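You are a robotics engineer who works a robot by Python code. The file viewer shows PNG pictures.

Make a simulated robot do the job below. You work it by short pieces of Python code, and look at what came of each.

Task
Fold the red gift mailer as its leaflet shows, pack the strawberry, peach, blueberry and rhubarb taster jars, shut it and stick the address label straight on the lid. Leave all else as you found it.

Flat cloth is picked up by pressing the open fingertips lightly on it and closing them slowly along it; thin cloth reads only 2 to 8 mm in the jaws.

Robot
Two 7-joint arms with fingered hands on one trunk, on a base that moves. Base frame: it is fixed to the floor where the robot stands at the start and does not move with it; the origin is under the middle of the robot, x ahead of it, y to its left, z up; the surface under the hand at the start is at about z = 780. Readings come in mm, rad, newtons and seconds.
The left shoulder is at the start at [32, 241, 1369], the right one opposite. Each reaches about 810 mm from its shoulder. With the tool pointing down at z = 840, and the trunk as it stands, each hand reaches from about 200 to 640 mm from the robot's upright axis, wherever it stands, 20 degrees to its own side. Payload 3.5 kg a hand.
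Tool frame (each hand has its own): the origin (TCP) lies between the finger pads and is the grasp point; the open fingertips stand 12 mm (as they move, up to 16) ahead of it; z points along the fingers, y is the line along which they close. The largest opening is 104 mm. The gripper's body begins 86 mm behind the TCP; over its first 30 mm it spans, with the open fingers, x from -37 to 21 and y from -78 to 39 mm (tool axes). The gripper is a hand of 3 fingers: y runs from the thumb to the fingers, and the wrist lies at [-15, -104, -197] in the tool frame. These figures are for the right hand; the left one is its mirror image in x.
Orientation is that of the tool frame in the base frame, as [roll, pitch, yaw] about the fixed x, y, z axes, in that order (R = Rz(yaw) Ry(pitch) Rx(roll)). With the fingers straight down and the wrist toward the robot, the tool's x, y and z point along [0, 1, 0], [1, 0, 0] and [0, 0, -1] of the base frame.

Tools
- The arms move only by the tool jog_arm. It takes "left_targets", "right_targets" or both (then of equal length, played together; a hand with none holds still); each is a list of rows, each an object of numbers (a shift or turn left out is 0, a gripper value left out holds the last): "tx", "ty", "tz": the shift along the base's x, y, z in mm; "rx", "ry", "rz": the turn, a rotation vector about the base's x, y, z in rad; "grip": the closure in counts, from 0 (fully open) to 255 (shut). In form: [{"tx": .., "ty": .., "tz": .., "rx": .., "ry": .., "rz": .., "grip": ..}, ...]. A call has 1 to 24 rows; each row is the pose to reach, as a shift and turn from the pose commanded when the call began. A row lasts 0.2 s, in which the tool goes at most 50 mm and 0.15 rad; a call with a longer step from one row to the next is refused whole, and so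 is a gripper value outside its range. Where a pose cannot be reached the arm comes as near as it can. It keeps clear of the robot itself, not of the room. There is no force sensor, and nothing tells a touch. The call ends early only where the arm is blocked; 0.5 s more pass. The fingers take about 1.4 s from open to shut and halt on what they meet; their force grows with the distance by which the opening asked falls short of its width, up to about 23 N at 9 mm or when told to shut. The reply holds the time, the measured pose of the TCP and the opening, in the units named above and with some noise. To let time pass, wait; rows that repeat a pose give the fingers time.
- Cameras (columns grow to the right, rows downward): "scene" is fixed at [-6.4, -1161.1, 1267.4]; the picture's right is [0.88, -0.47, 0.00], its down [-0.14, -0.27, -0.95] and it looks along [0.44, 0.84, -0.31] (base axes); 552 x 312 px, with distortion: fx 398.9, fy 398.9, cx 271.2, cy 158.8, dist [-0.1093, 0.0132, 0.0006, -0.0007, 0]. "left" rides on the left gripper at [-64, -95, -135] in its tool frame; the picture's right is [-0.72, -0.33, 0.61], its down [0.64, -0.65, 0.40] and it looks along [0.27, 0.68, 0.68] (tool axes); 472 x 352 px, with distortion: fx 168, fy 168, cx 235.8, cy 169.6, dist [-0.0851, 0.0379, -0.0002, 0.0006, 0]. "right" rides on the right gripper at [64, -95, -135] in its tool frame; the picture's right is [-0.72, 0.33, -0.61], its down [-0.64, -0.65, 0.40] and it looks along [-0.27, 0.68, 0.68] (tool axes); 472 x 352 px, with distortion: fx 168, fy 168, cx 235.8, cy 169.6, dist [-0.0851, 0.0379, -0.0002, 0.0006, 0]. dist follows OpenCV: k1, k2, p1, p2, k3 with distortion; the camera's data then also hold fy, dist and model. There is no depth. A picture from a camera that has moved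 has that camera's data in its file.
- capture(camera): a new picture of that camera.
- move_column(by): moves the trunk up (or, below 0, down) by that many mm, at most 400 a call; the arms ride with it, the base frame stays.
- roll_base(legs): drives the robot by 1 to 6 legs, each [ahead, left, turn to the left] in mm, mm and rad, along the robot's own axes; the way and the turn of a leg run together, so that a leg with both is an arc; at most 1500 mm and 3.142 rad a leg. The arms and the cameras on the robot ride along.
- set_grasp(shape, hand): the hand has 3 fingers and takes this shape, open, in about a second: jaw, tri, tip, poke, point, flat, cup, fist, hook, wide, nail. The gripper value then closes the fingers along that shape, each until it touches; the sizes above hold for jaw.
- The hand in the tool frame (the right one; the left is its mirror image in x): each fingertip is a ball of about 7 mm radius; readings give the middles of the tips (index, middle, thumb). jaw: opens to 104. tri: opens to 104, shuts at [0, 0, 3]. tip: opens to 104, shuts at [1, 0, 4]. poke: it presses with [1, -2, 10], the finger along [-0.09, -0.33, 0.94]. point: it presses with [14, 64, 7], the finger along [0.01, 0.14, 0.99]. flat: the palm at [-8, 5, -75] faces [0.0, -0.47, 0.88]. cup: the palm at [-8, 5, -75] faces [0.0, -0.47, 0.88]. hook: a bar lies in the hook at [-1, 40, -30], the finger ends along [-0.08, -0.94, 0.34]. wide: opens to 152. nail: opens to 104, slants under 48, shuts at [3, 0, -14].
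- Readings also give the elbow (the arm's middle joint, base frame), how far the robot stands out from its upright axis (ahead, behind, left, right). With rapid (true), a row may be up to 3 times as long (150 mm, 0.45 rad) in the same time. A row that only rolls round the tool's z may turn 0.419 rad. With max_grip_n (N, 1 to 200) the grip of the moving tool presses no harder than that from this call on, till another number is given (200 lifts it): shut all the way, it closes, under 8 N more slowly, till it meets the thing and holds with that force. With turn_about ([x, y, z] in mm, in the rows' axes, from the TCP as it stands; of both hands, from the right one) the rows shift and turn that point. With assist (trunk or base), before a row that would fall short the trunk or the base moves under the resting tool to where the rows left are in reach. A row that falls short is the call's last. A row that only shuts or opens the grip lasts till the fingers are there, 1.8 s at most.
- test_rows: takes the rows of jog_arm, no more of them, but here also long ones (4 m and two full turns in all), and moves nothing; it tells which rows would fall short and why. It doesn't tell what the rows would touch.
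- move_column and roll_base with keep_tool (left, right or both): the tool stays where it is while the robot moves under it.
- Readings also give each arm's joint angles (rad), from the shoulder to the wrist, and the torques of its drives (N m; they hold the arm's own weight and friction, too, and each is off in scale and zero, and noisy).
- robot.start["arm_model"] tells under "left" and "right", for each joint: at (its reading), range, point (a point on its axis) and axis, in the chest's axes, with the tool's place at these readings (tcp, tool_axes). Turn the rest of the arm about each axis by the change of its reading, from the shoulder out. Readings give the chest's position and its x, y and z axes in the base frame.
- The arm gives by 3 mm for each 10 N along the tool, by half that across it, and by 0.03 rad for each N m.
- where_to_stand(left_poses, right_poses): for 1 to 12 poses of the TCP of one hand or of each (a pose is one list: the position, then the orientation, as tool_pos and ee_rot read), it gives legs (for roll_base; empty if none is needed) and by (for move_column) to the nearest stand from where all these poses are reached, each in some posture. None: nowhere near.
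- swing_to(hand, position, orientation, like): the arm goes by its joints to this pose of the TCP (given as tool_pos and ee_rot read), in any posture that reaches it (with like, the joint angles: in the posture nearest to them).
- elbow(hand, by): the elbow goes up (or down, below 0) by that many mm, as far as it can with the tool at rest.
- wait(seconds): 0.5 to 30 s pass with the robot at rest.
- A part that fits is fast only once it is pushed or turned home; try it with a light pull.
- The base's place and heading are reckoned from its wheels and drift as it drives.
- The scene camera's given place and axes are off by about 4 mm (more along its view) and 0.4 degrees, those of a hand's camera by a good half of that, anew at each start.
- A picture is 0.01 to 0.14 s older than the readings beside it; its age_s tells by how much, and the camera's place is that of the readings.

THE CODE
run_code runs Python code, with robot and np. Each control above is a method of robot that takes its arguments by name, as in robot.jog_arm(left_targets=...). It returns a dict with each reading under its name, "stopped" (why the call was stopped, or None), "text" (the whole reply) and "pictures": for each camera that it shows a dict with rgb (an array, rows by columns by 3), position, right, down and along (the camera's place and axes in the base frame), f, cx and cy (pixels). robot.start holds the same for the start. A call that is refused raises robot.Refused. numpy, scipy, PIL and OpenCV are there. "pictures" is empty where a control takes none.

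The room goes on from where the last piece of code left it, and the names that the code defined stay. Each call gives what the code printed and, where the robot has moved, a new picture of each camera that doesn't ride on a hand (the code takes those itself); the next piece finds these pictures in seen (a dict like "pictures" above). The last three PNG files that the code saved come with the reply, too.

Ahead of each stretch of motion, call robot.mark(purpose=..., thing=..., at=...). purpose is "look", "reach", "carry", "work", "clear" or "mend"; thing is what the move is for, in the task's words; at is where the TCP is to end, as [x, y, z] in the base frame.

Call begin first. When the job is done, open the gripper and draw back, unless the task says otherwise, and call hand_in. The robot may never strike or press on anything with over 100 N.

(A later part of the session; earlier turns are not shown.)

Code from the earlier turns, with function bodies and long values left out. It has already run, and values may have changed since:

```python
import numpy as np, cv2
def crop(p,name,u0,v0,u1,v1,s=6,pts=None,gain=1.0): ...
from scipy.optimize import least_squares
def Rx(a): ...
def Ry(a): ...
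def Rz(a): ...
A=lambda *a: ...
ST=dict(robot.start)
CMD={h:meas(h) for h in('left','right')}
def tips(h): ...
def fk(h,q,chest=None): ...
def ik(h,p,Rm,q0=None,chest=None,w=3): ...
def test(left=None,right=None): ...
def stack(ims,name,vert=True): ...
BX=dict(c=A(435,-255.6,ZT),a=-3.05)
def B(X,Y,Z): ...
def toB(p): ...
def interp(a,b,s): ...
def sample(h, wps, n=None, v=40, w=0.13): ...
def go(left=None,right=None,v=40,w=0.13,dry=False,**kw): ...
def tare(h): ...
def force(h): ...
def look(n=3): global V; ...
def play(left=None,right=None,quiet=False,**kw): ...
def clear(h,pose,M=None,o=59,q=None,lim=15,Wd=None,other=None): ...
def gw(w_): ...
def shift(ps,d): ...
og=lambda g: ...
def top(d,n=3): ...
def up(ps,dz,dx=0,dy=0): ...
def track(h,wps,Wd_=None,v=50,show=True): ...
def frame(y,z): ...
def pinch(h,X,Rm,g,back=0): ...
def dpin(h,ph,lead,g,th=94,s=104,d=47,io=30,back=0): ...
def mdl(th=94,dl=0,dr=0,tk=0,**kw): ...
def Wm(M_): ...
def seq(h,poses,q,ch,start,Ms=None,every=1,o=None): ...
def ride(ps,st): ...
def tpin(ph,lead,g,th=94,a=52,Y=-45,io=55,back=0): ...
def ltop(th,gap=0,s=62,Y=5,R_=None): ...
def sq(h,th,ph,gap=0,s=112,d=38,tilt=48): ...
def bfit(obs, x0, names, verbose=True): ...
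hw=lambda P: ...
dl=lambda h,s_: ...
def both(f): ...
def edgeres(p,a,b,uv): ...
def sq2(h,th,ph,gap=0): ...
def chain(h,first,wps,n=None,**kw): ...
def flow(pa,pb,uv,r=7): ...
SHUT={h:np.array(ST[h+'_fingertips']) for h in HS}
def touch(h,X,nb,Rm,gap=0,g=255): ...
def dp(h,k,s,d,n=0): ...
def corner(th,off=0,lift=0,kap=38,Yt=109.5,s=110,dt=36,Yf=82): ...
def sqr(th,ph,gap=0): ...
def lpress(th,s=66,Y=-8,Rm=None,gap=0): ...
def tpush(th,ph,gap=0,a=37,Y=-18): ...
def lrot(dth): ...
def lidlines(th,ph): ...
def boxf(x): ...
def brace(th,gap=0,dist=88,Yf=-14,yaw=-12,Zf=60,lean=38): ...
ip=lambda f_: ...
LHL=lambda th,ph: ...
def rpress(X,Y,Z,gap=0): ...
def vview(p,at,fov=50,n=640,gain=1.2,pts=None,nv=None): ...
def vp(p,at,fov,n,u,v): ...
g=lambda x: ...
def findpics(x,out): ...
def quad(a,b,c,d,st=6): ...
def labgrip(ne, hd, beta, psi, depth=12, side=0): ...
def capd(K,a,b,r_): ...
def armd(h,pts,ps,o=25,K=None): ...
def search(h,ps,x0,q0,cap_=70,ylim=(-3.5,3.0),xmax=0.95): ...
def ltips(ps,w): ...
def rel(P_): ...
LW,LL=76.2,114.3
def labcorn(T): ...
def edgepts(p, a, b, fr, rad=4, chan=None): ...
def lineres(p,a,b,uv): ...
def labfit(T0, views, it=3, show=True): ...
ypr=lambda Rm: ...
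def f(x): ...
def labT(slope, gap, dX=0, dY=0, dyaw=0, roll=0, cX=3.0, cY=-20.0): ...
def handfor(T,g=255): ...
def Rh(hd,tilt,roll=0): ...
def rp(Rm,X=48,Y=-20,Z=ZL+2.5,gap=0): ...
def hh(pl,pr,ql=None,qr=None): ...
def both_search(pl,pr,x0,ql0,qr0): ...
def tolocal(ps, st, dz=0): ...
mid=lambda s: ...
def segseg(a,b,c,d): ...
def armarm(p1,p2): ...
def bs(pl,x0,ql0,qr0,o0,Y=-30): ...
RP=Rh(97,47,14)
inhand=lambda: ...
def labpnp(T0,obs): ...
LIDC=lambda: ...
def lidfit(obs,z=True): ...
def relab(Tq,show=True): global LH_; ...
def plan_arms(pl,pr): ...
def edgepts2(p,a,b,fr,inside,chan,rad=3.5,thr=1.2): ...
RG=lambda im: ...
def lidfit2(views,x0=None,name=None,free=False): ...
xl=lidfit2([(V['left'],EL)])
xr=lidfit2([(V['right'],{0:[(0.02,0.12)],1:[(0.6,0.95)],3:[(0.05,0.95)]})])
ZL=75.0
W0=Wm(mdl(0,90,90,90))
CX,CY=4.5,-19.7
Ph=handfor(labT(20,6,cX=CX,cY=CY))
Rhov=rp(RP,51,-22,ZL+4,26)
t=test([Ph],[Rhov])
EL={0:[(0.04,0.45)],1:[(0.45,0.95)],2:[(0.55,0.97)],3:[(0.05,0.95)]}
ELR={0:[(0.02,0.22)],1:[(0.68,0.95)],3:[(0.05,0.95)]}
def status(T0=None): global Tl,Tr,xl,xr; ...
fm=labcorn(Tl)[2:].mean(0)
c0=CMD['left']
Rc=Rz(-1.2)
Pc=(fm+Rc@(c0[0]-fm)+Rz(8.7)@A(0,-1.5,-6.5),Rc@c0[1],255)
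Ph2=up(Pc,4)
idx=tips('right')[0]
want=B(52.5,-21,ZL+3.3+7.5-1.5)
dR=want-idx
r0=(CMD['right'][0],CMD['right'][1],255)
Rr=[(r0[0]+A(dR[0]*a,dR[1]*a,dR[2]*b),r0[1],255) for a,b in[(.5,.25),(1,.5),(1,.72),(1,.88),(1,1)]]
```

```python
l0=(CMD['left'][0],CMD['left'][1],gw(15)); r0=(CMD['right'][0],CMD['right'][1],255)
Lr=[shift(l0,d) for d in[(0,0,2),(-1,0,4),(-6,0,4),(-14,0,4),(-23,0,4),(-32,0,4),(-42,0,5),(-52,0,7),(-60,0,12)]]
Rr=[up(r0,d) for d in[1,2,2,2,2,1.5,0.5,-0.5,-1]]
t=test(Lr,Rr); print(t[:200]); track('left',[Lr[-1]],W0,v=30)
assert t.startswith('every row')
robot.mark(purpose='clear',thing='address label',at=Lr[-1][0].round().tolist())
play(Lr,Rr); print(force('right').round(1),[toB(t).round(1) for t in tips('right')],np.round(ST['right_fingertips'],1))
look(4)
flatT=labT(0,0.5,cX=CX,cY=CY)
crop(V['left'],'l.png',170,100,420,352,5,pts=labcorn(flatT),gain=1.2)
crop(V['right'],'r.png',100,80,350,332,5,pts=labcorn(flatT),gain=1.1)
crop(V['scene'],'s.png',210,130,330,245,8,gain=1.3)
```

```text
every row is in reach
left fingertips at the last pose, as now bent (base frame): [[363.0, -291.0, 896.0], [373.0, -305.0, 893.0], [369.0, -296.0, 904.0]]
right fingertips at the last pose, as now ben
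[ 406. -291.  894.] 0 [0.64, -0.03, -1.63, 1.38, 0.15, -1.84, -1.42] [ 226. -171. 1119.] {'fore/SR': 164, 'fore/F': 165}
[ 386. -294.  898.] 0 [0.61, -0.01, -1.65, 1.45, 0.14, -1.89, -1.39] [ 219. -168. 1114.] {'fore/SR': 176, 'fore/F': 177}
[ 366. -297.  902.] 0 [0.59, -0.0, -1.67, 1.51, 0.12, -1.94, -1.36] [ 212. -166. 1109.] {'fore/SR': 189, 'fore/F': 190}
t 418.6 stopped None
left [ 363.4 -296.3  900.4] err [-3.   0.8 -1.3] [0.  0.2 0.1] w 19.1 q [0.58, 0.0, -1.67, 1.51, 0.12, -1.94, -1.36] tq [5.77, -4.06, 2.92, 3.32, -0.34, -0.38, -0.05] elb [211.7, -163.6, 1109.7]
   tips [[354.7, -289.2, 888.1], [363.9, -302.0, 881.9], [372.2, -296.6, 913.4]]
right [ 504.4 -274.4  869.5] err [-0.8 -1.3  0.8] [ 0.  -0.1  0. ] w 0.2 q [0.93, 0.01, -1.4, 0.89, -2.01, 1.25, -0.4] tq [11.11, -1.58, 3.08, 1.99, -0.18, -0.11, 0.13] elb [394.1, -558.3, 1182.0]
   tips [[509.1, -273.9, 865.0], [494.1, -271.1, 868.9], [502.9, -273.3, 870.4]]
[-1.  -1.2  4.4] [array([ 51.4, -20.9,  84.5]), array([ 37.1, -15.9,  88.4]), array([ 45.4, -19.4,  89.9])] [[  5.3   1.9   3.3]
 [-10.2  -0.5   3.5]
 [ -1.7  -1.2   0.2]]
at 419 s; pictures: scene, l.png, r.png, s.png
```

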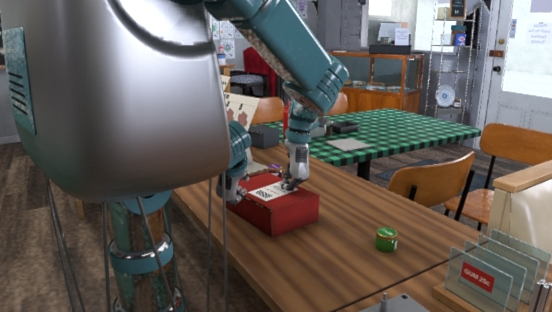

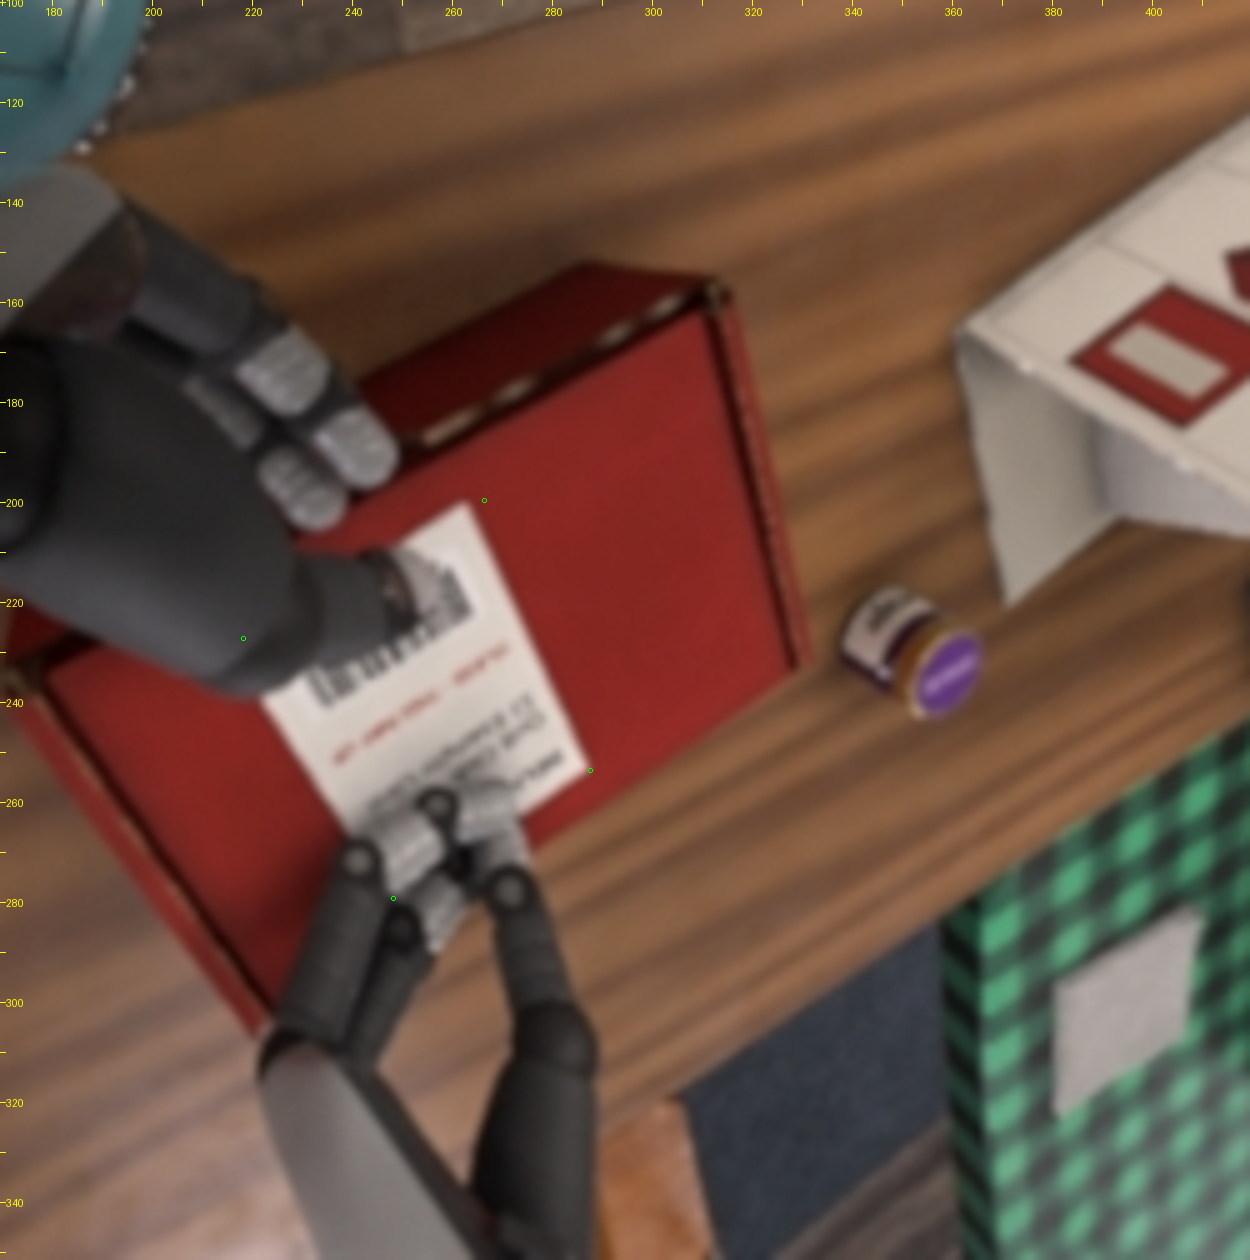

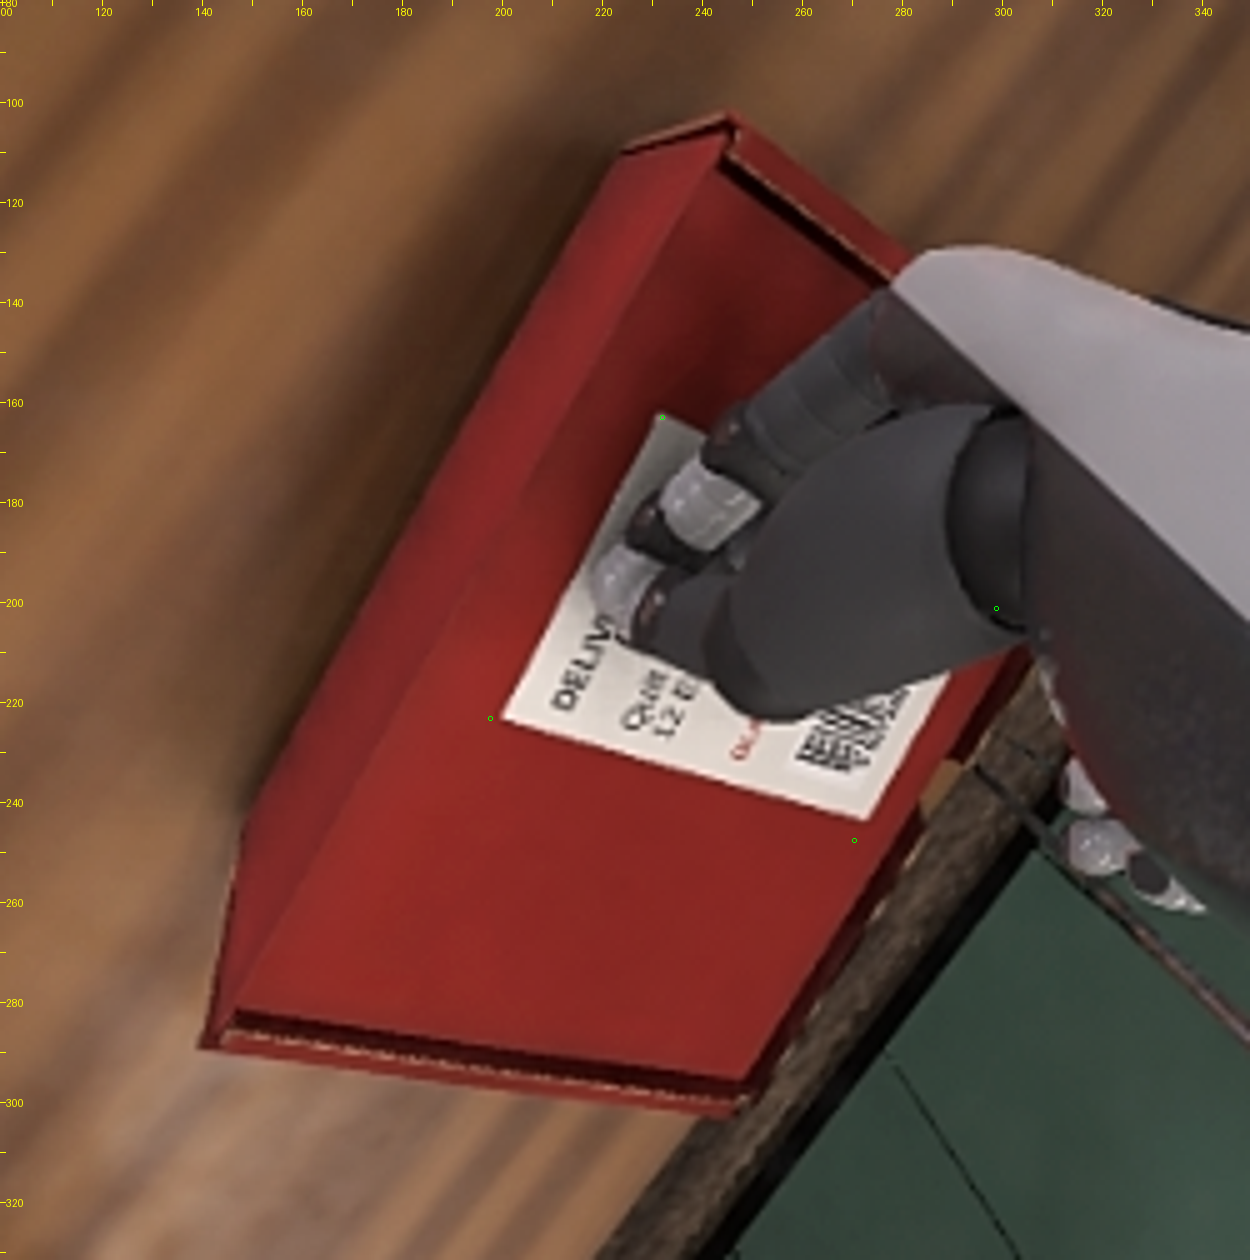

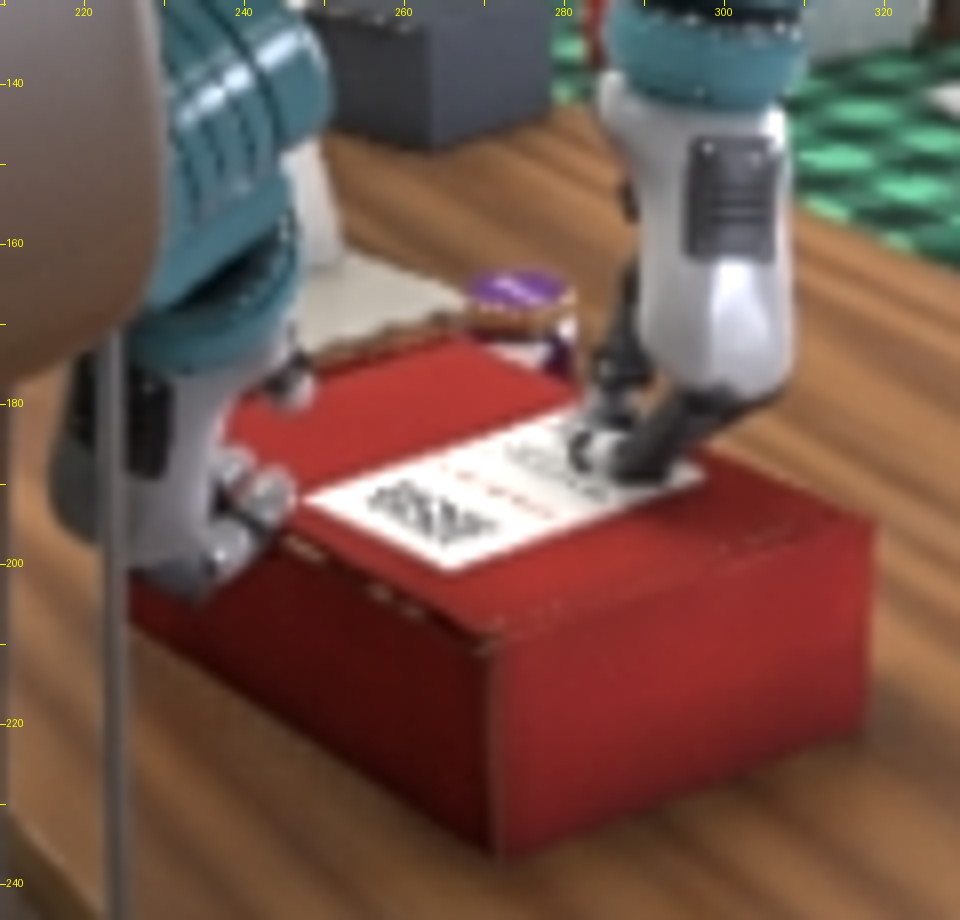

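```python
def flatfit(p,E,x):
    # label lying on the lid plane x; returns centre (lid frame) and yaw
    Rl=Rz(x[3])@Ry(x[4])@Rx(x[5]); y=np.array([-1.,-20,0])
    cor=lambda y:x[:3]+(A(y[0],y[1],0.5)+np.array([(-LL/2,LW/2,0),(-LL/2,-LW/2,0),(LL/2,-LW/2,0),(LL/2,LW/2,0)])@Rz(y[2]).T)@Rl.T
    for k in range(3):
        C=cor(y); D=[(e,edgepts2(p,C[e],C[(e+1)%4],np.linspace(*rg,14),C.mean(0),lambda im:im[...,1:].mean(-1),rad=5 if k==0 else 3,thr=2)) for e,rg in E.items()]; D=[d for d in D if len(d[1])]
        f=lambda y:np.concatenate([lineres(p,cor(y)[e],cor(y)[(e+1)%4],uv) for e,uv in D])
        s=least_squares(f,y,loss='soft_l1',f_scale=.4); y=s.x
    print('label centre',y[:2].round(1),'yaw',y[2].round(2),'rms',np.sqrt(np.mean(s.fun**2)).round(2),[(e,len(uv),round(float(np.mean(lineres(p,cor(y)[e],cor(y)[(e+1)%4],uv))),1)) for e,uv in D]); return y
for fr in(False,True):
    xl=lidfit2([(V['left'],{0:[(0.04,0.42),(0.93,0.98)],1:[(0.05,0.9)],2:[(0.58,0.97)],3:[(0.05,0.95)]})],free=fr)
    flatfit(V['left'],{0:(0.04,0.25),1:(0.25,0.7),2:(0.72,0.96),3:(0.04,0.96)},xl)
xr=lidfit2([(V['right'],{0:[(0.02,0.55)],1:[(0.68,0.95)],3:[(0.05,0.95)]})],free=True)
flatfit(V['right'],{0:(0.04,0.6),1:(0.88,0.97),2:(0.05,0.95),3:(0.04,0.96)},xr)
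```

```text
[ 460.9 -261.5  853.2    8.4   -0.8    0. ] rms 0.3 [(0, 14, np.float64(0.1)), (0, 14, np.float64(0.0)), (1, 14, np.float64(-0.1)), (2, 14, np.float64(0.2)), (3, 14, np.float64(-0.1))]
label centre [ -0.1 -20.8] yaw 2.63 rms 0.34 [(0, 14, 0.2), (1, 14, 0.3), (2, 14, 0.5), (3, 14, 0.3)]
[ 461.  -261.4  853.1    8.4   -1.    -0.1] rms 0.13 [(0, 14, np.float64(0.0)), (0, 14, np.float64(-0.0)), (1, 14, np.float64(-0.0)), (2, 14, np.float64(0.1)), (3, 14, np.float64(-0.0))]
label centre [ -0.1 -20.8] yaw 2.61 rms 0.3 [(0, 14, 0.2), (1, 14, 0.3), (2, 14, 0.4), (3, 14, 0.3)]
[ 460.6 -262.7  854.     8.2   -1.4    0.6] rms 0.06 [(0, 14, np.float64(0.0)), (1, 13, np.float64(0.0)), (3, 14, np.float64(-0.0))]
label centre [ -1.3 -20.3] yaw 2.91 rms 0.21 [(0, 14, 0.3), (1, 14, 0.0), (2, 14, 0.2), (3, 14, 0.0)]
at 419 s; pictures: none, as the robot has not moved
```

```python
BX['a']=8.4; BX['c']=A(460.9,-261.7,780.5)-Rz(8.4)@A(5,0,0); W0=Wm(mdl(0,90,90,90))
print(SHUT['left'])
def lp(Rm,X=-42,Y=-22,Z=75,gap=0): return touch('left',A(X,Y,Z),A(0,0,-1),Rm,gap)
pr=(CMD['right'][0],CMD['right'][1]); q2=np.array(ST['right_joint angles']); p2=fk('right',q2)[2]
for hd in (20,0,-20,-40):
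    for tilt in (45,55):
        for roll in (0,-12):
            pl=lp(Rh(hd,tilt,roll)); q1=np.array(ST['left_joint angles'])
            for a in sample('left',[up(pl,20),pl],v=40,w=0.2): q1,e,p1=ik('left',a[0],a[1],q1)
            print(hd,tilt,roll,round(e),q1.round(2).tolist(),round(armarm(p1,p2)),hh(pl,pr),top(clear('left',pl,None,o=6,Wd=W0,lim=25),3))
```

```text
[[-6.3  3.7  4.3]
 [11.8  1.4  1.6]
 [ 2.2 -0.8  0.9]]
20 45 0 0 [0.65, 0.23, -1.41, 1.6, 0.5, -1.49, -1.71] 45 (52, 'thumbtip', 'mid') {'idxtip/lid': 0, 'midtip/lid': 0, 'mid/lid': 0}
20 45 -12 0 [0.6, 0.29, -1.35, 1.66, 0.49, -1.38, -1.58] 58 (52, 'thumbtip', 'mid') {'idxtip/lid': 0, 'midtip/lid': 3, 'mid/lid': 3}
20 55 0 0 [0.65, 0.2, -1.29, 1.51, 0.68, -1.54, -1.85] 17 (42, 'wrist', 'wrist') {'midtip/lid': 0, 'idxtip/lid': 1, 'mid/lid': 3}
20 55 -12 0 [0.6, 0.25, -1.23, 1.57, 0.68, -1.44, -1.73] 31 (49, 'ring', 'ring') {'idxtip/lid': 1, 'midtip/lid': 3, 'mid/lid': 5}
0 45 0 0 [0.72, 0.31, -1.51, 1.67, 0.58, -1.39, -1.98] 63 (52, 'thumbtip', 'mid') {'idxtip/lid': 0, 'midtip/lid': 0, 'mid/lid': 0}
0 45 -12 0 [0.68, 0.37, -1.43, 1.7, 0.61, -1.28, -1.89] 71 (52, 'thumbtip', 'mid') {'idxtip/lid': 0, 'midtip/lid': 3, 'mid/lid': 3}
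0 55 0 0 [0.72, 0.25, -1.4, 1.55, 0.75, -1.49, -2.12] 27 (51, 'thumbtip', 'mid') {'idxtip/lid': 0, 'midtip/lid': 0, 'mid/lid': 4}
0 55 -12 0 [0.68, 0.3, -1.32, 1.58, 0.79, -1.41, -2.03] 36 (50, 'thumbtip', 'mid') {'idxtip/lid': 1, 'midtip/lid': 3, 'mid/lid': 5}
-20 45 0 0 [0.81, 0.38, -1.62, 1.71, 0.68, -1.27, -2.28] 75 (53, 'thumbtip', 'mid') {'idxtip/lid': 0, 'midtip/lid': 0, 'mid/lid': 0}
-20 45 -12 0 [0.77, 0.43, -1.52, 1.71, 0.76, -1.19, -2.23] 76 (53, 'thumbtip', 'mid') {'idxtip/lid': 0, 'midtip/lid': 2, 'mid/lid': 2}
-20 55 0 0 [0.8, 0.3, -1.51, 1.58, 0.82, -1.44, -2.41] 36 (52, 'thumbtip', 'mid') {'idxtip/lid': 0, 'midtip/lid': 1, 'mid/lid': 3}
-20 55 -12 0 [0.75, 0.33, -1.41, 1.58, 0.89, -1.39, -2.35] 37 (51, 'thumbtip', 'mid') {'idxtip/lid': 1, 'midtip/lid': 2, 'mid/lid': 5}
-40 45 0 0 [0.92, 0.43, -1.72, 1.71, 0.79, -1.15, -2.61] 79 (55, 'thumbtip', 'mid') {'idxtip/lid': 0, 'midtip/lid': 0, 'mid/lid': 0}
-40 45 -12 0 [0.86, 0.46, -1.61, 1.68, 0.91, -1.12, -2.61] 74 (54, 'thumbtip', 'mid') {'idxtip/lid': 0, 'mid/lid': 2, 'midtip/lid': 3}
-40 55 0 0 [0.89, 0.33, -1.62, 1.6, 0.89, -1.37, -2.71] 41 (45, 'cam', 'ring') {'midtip/lid': 0, 'idxtip/lid': 1, 'mid/lid': 3}
-40 55 -12 0 [0.84, 0.34, -1.51, 1.56, 0.97, -1.36, -2.67] 36 (52, 'wrist', 'wrist') {'idxtip/lid': 1, 'midtip/lid': 3, 'mid/lid': 5}
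at 419 s; pictures: none, as the robot has not moved
```

```python
RLp=Rh(20,48,-12); pl=lp(RLp,-40,-23,76)
wl=[up(interp(CMD['left'],pl,.55)+(255,),16),up(pl,12),up(pl,4)]
print(min(min(list(clear('left',a,None,o=og(a[2]),Wd=W0,lim=25).values())+[25]) for a in sample('left',wl,v=8,w=.03)[:-3]))
t=go(left=wl,v=25,w=0.12,dry=True); print(t[:30]); assert t.startswith('every row')
robot.mark(purpose='mend',thing='address label',at=pl[0].round().tolist())
go(left=wl,v=20,w=0.11); tare('left')
print([toB(t).round(1) for t in tips('left')],np.round(ST['left_fingertips'],1),[toB(t).round(1) for t in tips('right')],force('right').round(1))
look(4)
crop(V['left'],'l.png',150,80,420,352,5,pts=labcorn(labT(0,0,cX=CX,cY=CY)),gain=1.2)
crop(V['right'],'r.png',100,80,350,332,5,gain=1.1)
```

```text
16
every row is in reach
left fin
t 420.5 stopped None
left [ 418.9 -293.4  874.4] err [-2.1  0.2 -1.1] [0.3 0.1 0.2] w 0.2 q [0.61, 0.28, -1.32, 1.64, 0.55, -1.4, -1.62] tq [8.4, -2.05, 3.58, 3.38, -0.09, 0.08, -0.08] elb [200.2, -78.7, 1120.3]
   tips [[415.8, -288.0, 868.4], [425.6, -302.7, 871.5], [422.3, -292.3, 874.4]]
[array([-43.4, -19.4,  87.9]), array([-35.9, -35.4,  91. ]), array([-37.6, -24.6,  93.9])] [[-7.   3.4  3.8]
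 [10.9  1.9  4.2]
 [ 0.7 -2.6  2.4]] [array([ 51. , -19.1,  84.4]), array([ 36.6, -14.2,  88.3]), array([ 44.9, -17.6,  89.8])] [-1.9 -3.   6.1]
at 422 s; pictures: scene, l.png, r.png
```

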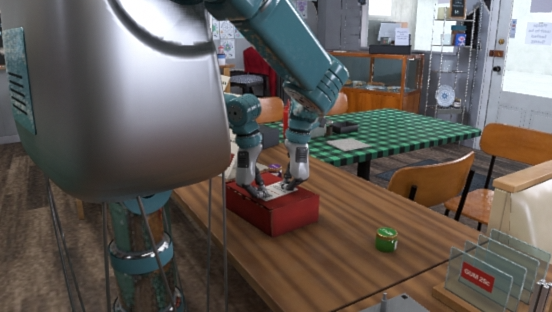

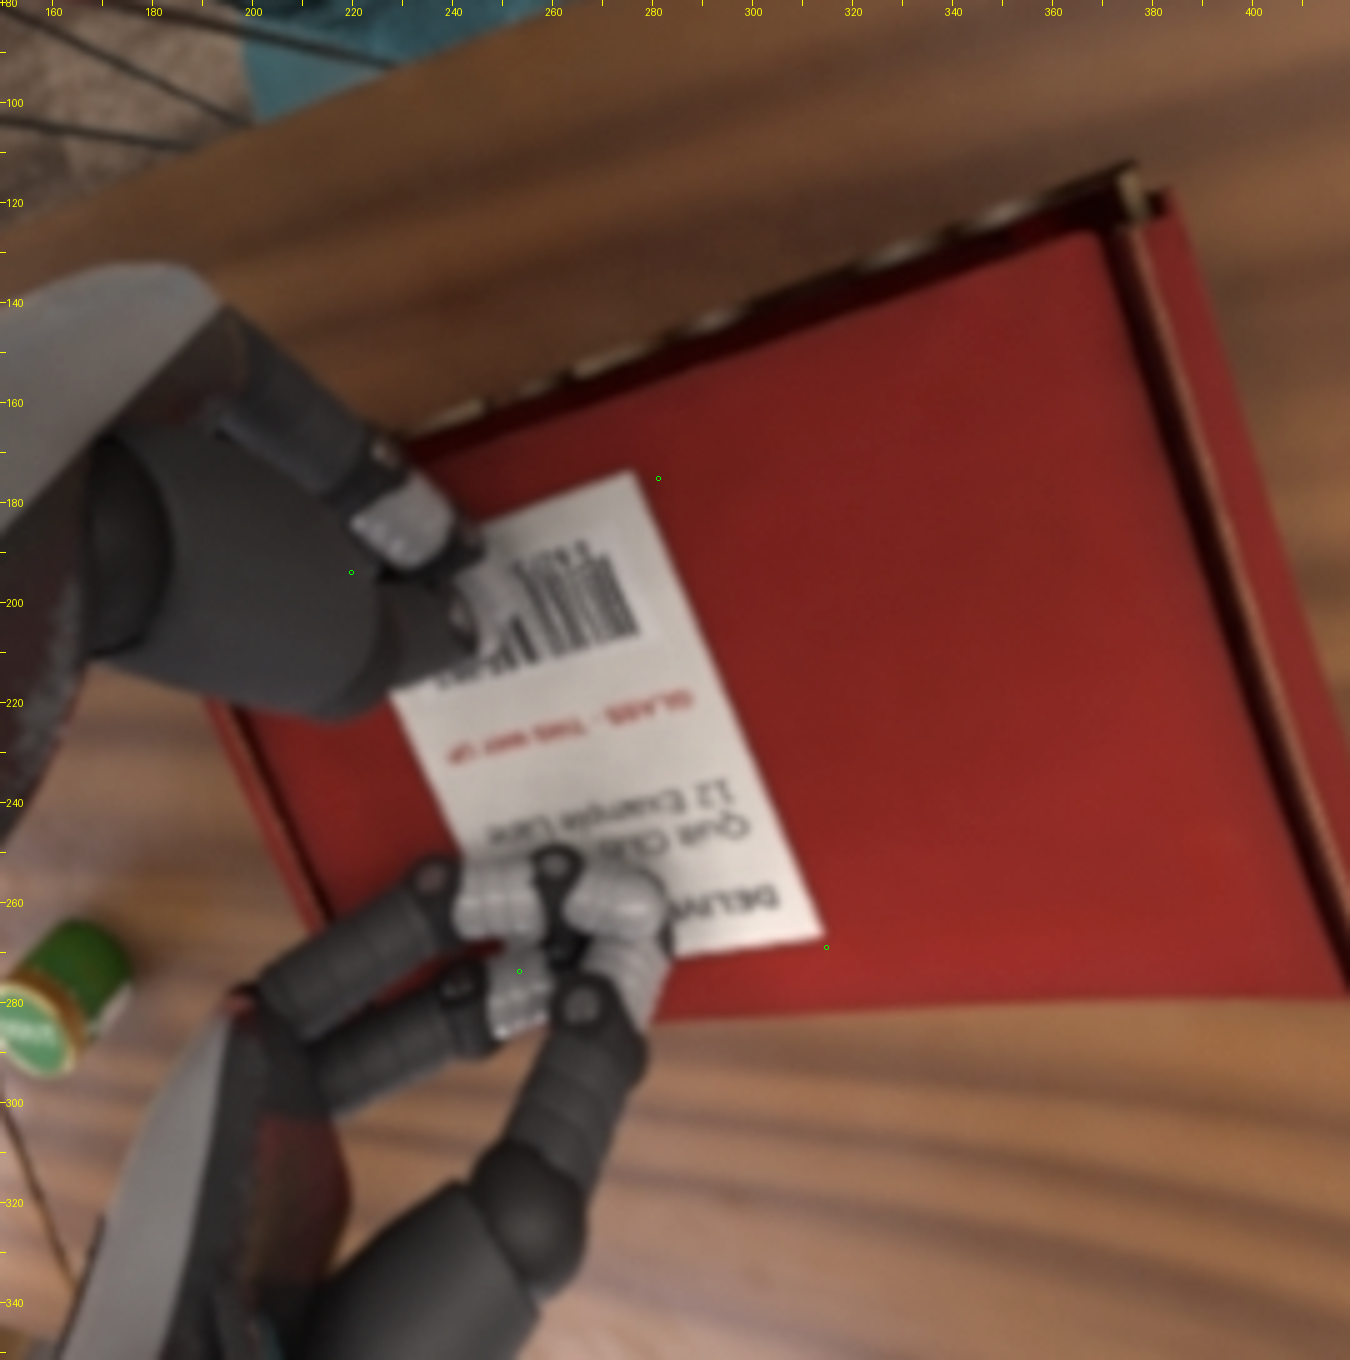

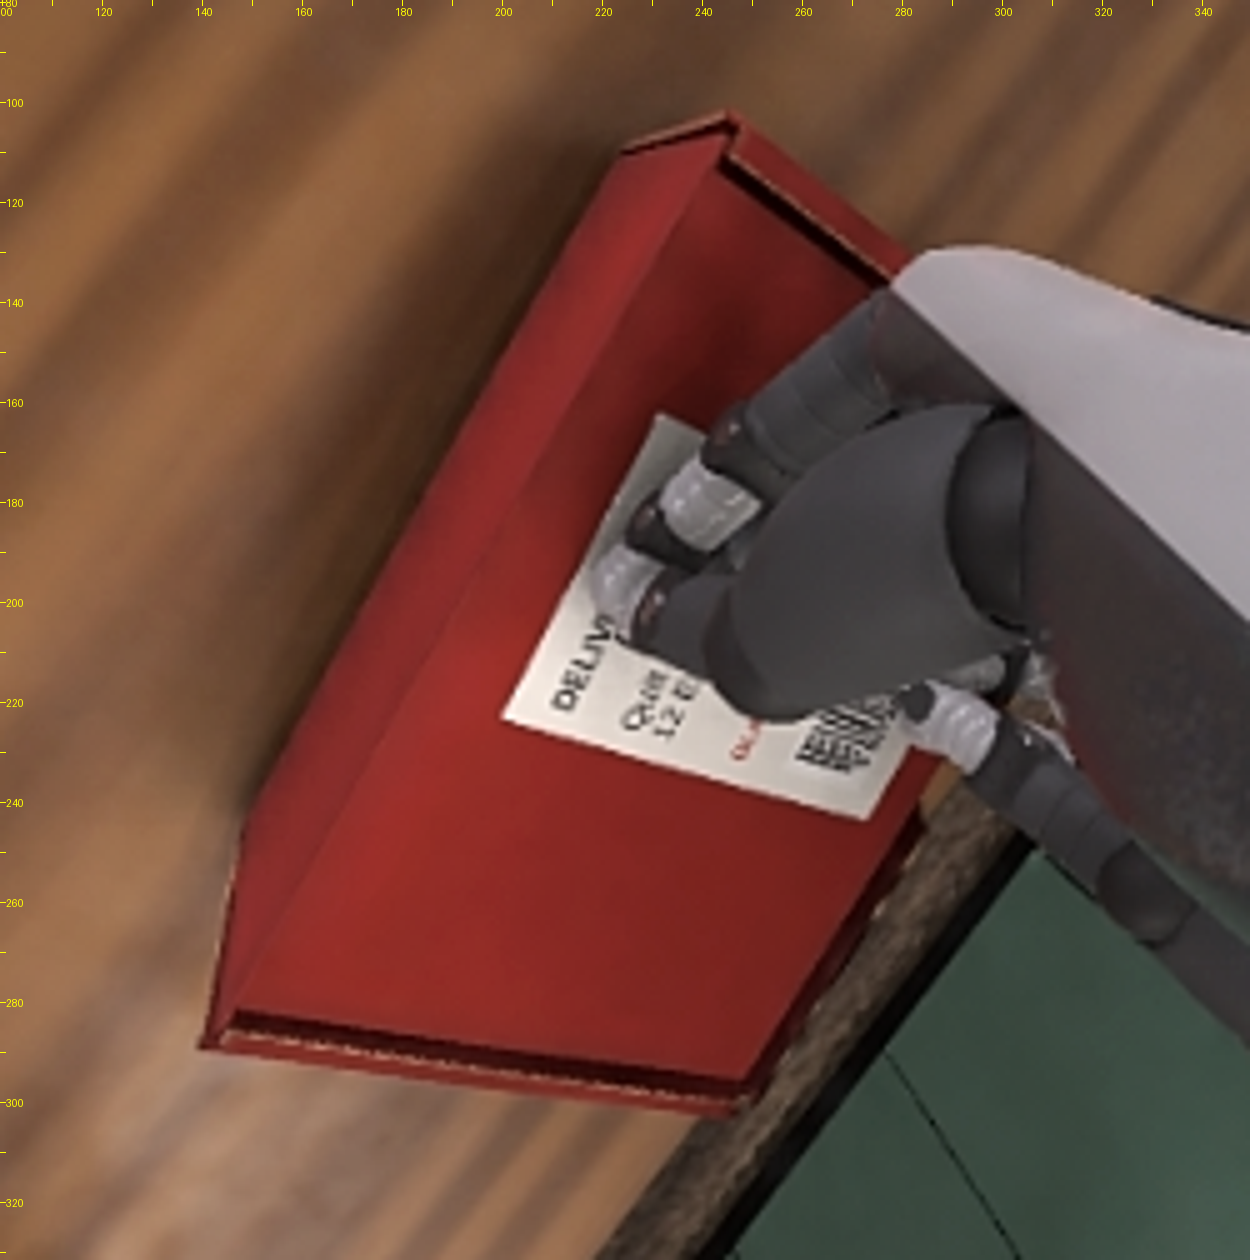

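```python
Vb4=V
l0=(CMD['left'][0],CMD['left'][1],255); r0=(CMD['right'][0],CMD['right'][1],255)
Lr=[shift(l0,d) for d in[(0,0,-3.5),(0,0,-6.3),(0,1.5,-6.5),(0,3.5,-6.5),(0,5.5,-6.5)]]
play(Lr,[up(r0,0.5)]*5); print(force('left').round(1),force('right').round(1))
print([toB(t).round(1) for t in tips('left')],np.round(ST['left_fingertips'],1),[toB(t).round(1) for t in tips('right')])
look(4)
def both_meas(v):
    xl=lidfit2([(v['left'],{0:[(0.04,0.5)],1:[(0.45,0.7)],2:[(0.58,0.97)],3:[(0.05,0.95)]})],free=True)
    flatfit(v['left'],{0:(0.04,0.4),1:(0.35,0.7),2:(0.6,0.96),3:(0.04,0.96)},xl)
    xr=lidfit2([(v['right'],{0:[(0.02,0.5)],1:[(0.68,0.95)],3:[(0.05,0.95)]})],free=True)
    flatfit(v['right'],{0:(0.04,0.25),1:(0.88,0.97),2:(0.05,0.95),3:(0.04,0.96)},xr)
both_meas(Vb4); print(); both_meas(V)
stack([crop(v['right'],None,130,90,320,310,5,gain=1.1) for v in(Vb4,V)],'r.png',False)
```

```text
t 425.5 stopped None
left [ 418.9 -290.6  867.6] err [-1.3 -2.4 -1.4] [ 0.  -0.   0.1] w 0.2 q [0.6, 0.29, -1.32, 1.63, 0.55, -1.38, -1.63] tq [7.12, -0.54, 2.96, 2.37, 0.01, -0.12, -0.03] elb [201.3, -77.7, 1126.5]
   tips [[417.1, -282.5, 865.2], [424.9, -300.3, 863.9], [417.8, -293.1, 864.4]]
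right [ 504.4 -274.5  869.7] err [-0.8 -1.4  0.5] [-0.2 -0.2 -0. ] w 0.2 q [0.93, 0.01, -1.4, 0.89, -2.01, 1.25, -0.4] tq [11.89, -2.74, 3.42, 2.66, 0.11, 0.05, 0.06] elb [394.1, -558.3, 1182.0]
   tips [[509.1, -274.0, 865.2], [494.1, -271.2, 869.1], [502.9, -273.4, 870.6]]
[ 0.7 -1.4  3.1] [ 0.3 -1.1  1.2]
[array([-41.4, -14.2,  84.7]), array([-36.2, -33. ,  83.4]), array([-42.2, -24.8,  83.9])] [[-8.2 -0.9  2.5]
 [10.8  3.1  4.3]
 [ 1.2  3.9  1.1]] [array([ 50.9, -19.2,  84.7]), array([ 36.5, -14.2,  88.6]), array([ 44.8, -17.7,  90.1])]
[ 460.2 -262.6  854.5    8.6   -0.5    0.2] rms 0.1 [(0, 14, np.float64(0.0)), (1, 14, np.float64(0.0)), (2, 14, np.float64(-0.0)), (3, 14, np.float64(0.0))]
label centre [ -1.1 -21.2] yaw 2.23 rms 0.35 [(0, 14, 0.2), (1, 14, 0.5), (2, 14, 0.3), (3, 14, 0.3)]
[ 461.2 -262.7  854.2    8.3   -1.2    0.5] rms 0.05 [(0, 14, np.float64(0.0)), (1, 13, np.float64(-0.0)), (3, 14, np.float64(0.0))]
label centre [ -1.7 -20.3] yaw 2.82 rms 0.12 [(0, 14, 0.2), (1, 14, 0.0), (2, 14, 0.1), (3, 14, 0.0)]

[ 460.  -261.6  852.7    8.5   -1.5   -0.1] rms 0.11 [(0, 14, np.float64(-0.0)), (1, 14, np.float64(0.0)), (2, 14, np.float64(-0.0)), (3, 14, np.float64(0.0))]
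label centre [ -1.1 -21.4] yaw 2.34 rms 0.32 [(0, 14, 0.2), (1, 14, 0.4), (2, 14, 0.4), (3, 14, 0.2)]
[ 461.8 -262.5  853.6    8.5   -1.8    0.3] rms 0.06 [(0, 14, np.float64(0.0)), (1, 14, np.float64(-0.0)), (3, 14, np.float64(-0.0))]
label centre [ -2.2 -20.4] yaw 2.62 rms 0.25 [(0, 14, 0.1), (1, 14, 0.0), (2, 14, -0.0), (3, 14, 0.0)]
at 427 s; pictures: scene, r.png
```

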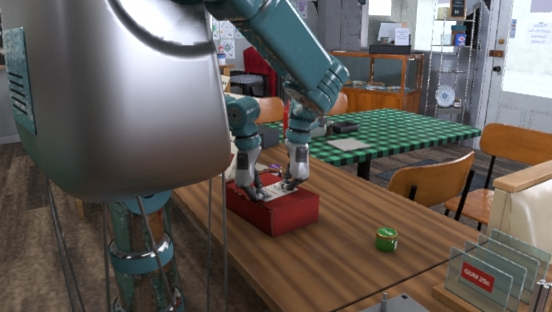

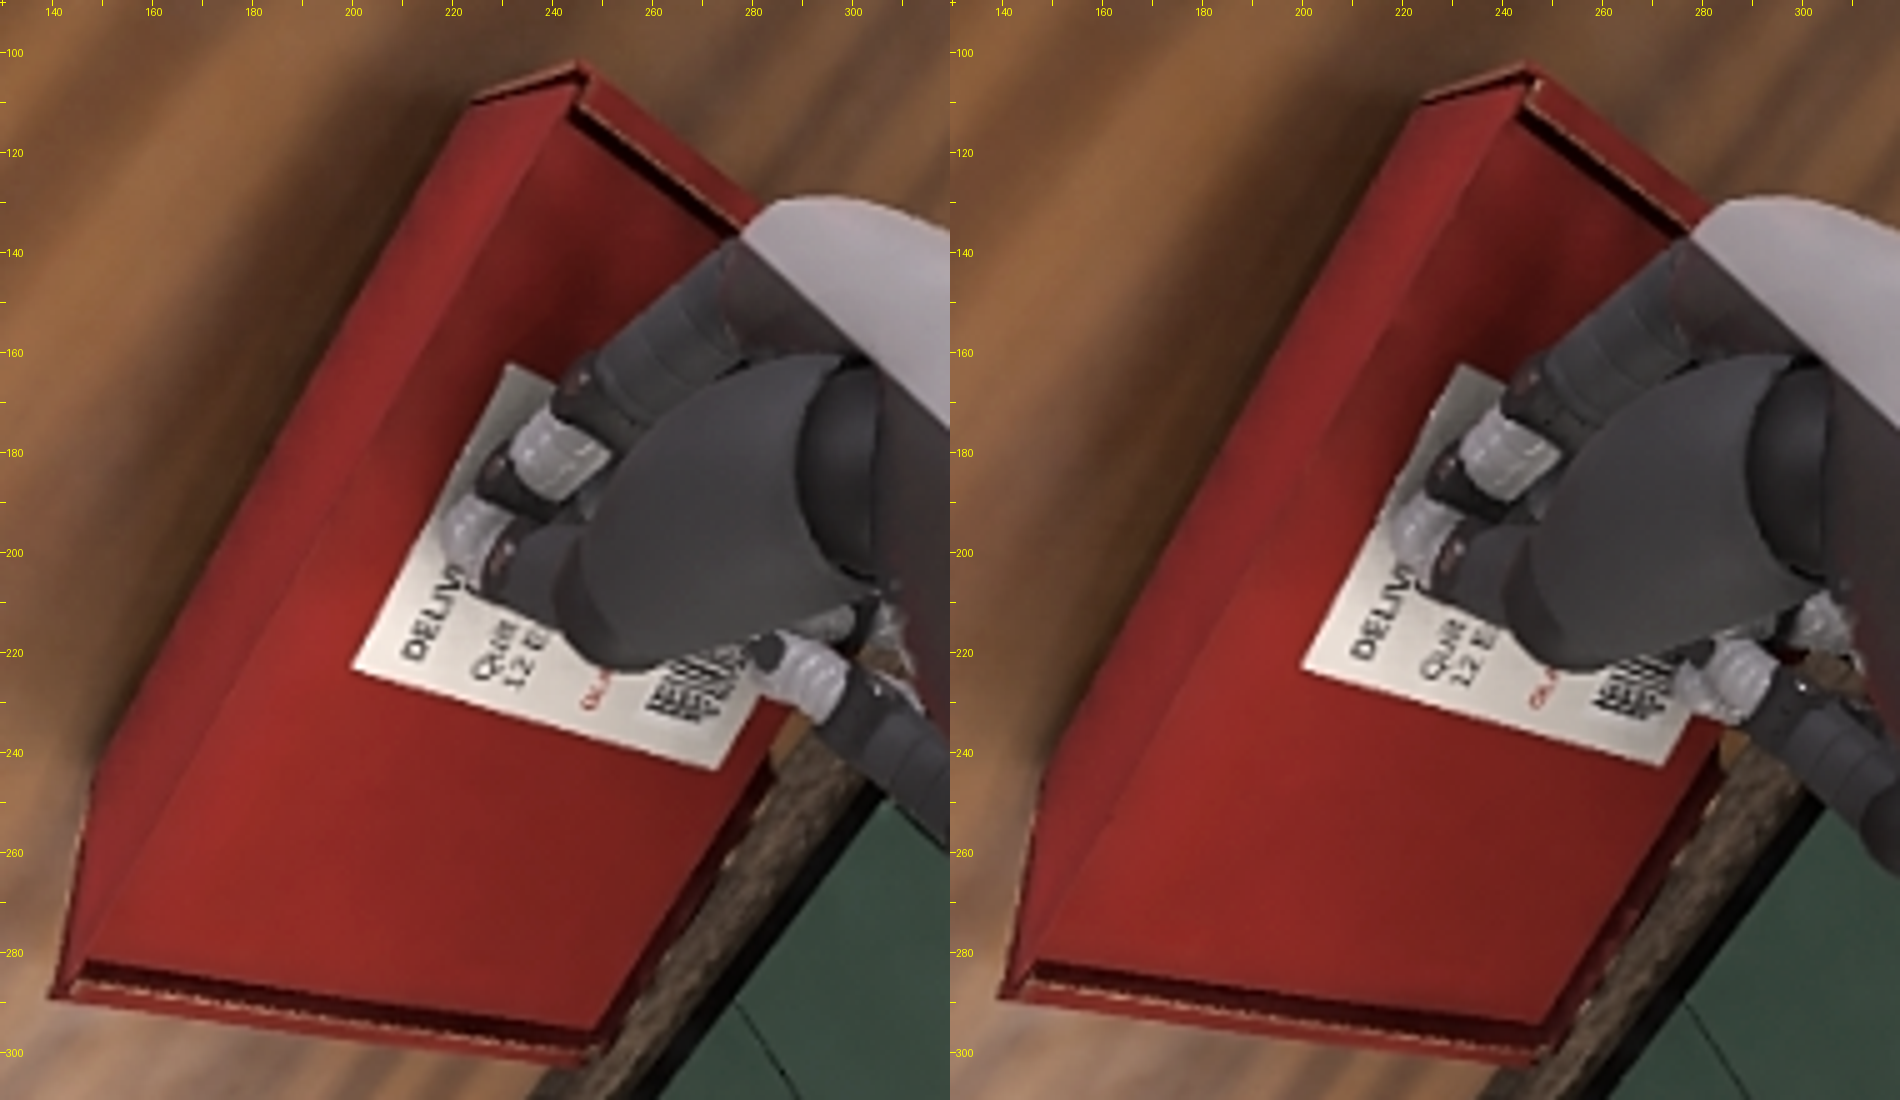

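```python
Vb5=V
l0=(CMD['left'][0],CMD['left'][1],255)
play([shift(l0,d) for d in[(0,0.5,-1.5),(0,2.5,-2),(0,4.5,-2)]]); print(force('left').round(1),force('right').round(1))
print([toB(t).round(1) for t in tips('left')],np.round(ST['left_fingertips'],1),[toB(t).round(1) for t in tips('right')])
look(4); both_meas(V)
stack([crop(v['right'],None,130,90,320,310,5,gain=1.1) for v in(Vb5,V)],'r.png',False)
stack([crop(v['left'],None,190,100,420,300,4,gain=1.1) for v in(Vb5,V)],'l.png',False)
```

```text
t 429.7 stopped None
left [ 419.8 -286.2  867.9] err [ 0.3 -2.5  0.9] [-0.1 -0.   0.2] w 0.2 q [0.6, 0.3, -1.31, 1.64, 0.56, -1.37, -1.63] tq [6.39, 1.03, 2.88, 1.8, -0.08, -0.3, -0.06] elb [202.1, -74.8, 1121.9]
   tips [[418.0, -278.1, 865.5], [425.8, -295.9, 864.2], [419.7, -287.8, 866.2]]
[ 1.7 -3.3  3.9] [-0.1 -1.1  1.9]
[array([-39.9, -10. ,  85. ]), array([-34.7, -28.7,  83.7]), array([-39.6, -19.8,  85.7])] [[-8.2 -0.9  2.5]
 [10.8  3.1  4.3]
 [ 1.1  1.9  0.8]] [array([ 50.7, -19.4,  84.7]), array([ 36.4, -14.4,  88.6]), array([ 44.7, -17.9,  90.1])]
[ 460.6 -261.   852.9    8.5   -1.6   -0.1] rms 0.11 [(0, 14, np.float64(0.0)), (1, 14, np.float64(0.0)), (2, 14, np.float64(-0.0)), (3, 14, np.float64(0.0))]
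label centre [ -1.  -21.6] yaw 2.33 rms 0.32 [(0, 13, 0.2), (1, 14, 0.4), (2, 14, 0.4), (3, 14, 0.2)]
[ 461.5 -262.5  853.5    8.4   -1.9    0.3] rms 0.07 [(0, 13, np.float64(0.0)), (1, 14, np.float64(-0.0)), (3, 14, np.float64(-0.0))]
label centre [ -2.  -20.4] yaw 2.7 rms 0.39 [(0, 13, 0.3), (1, 14, 0.0), (2, 14, 0.0), (3, 14, 0.0)]
at 431 s; pictures: scene, r.png, l.png
```

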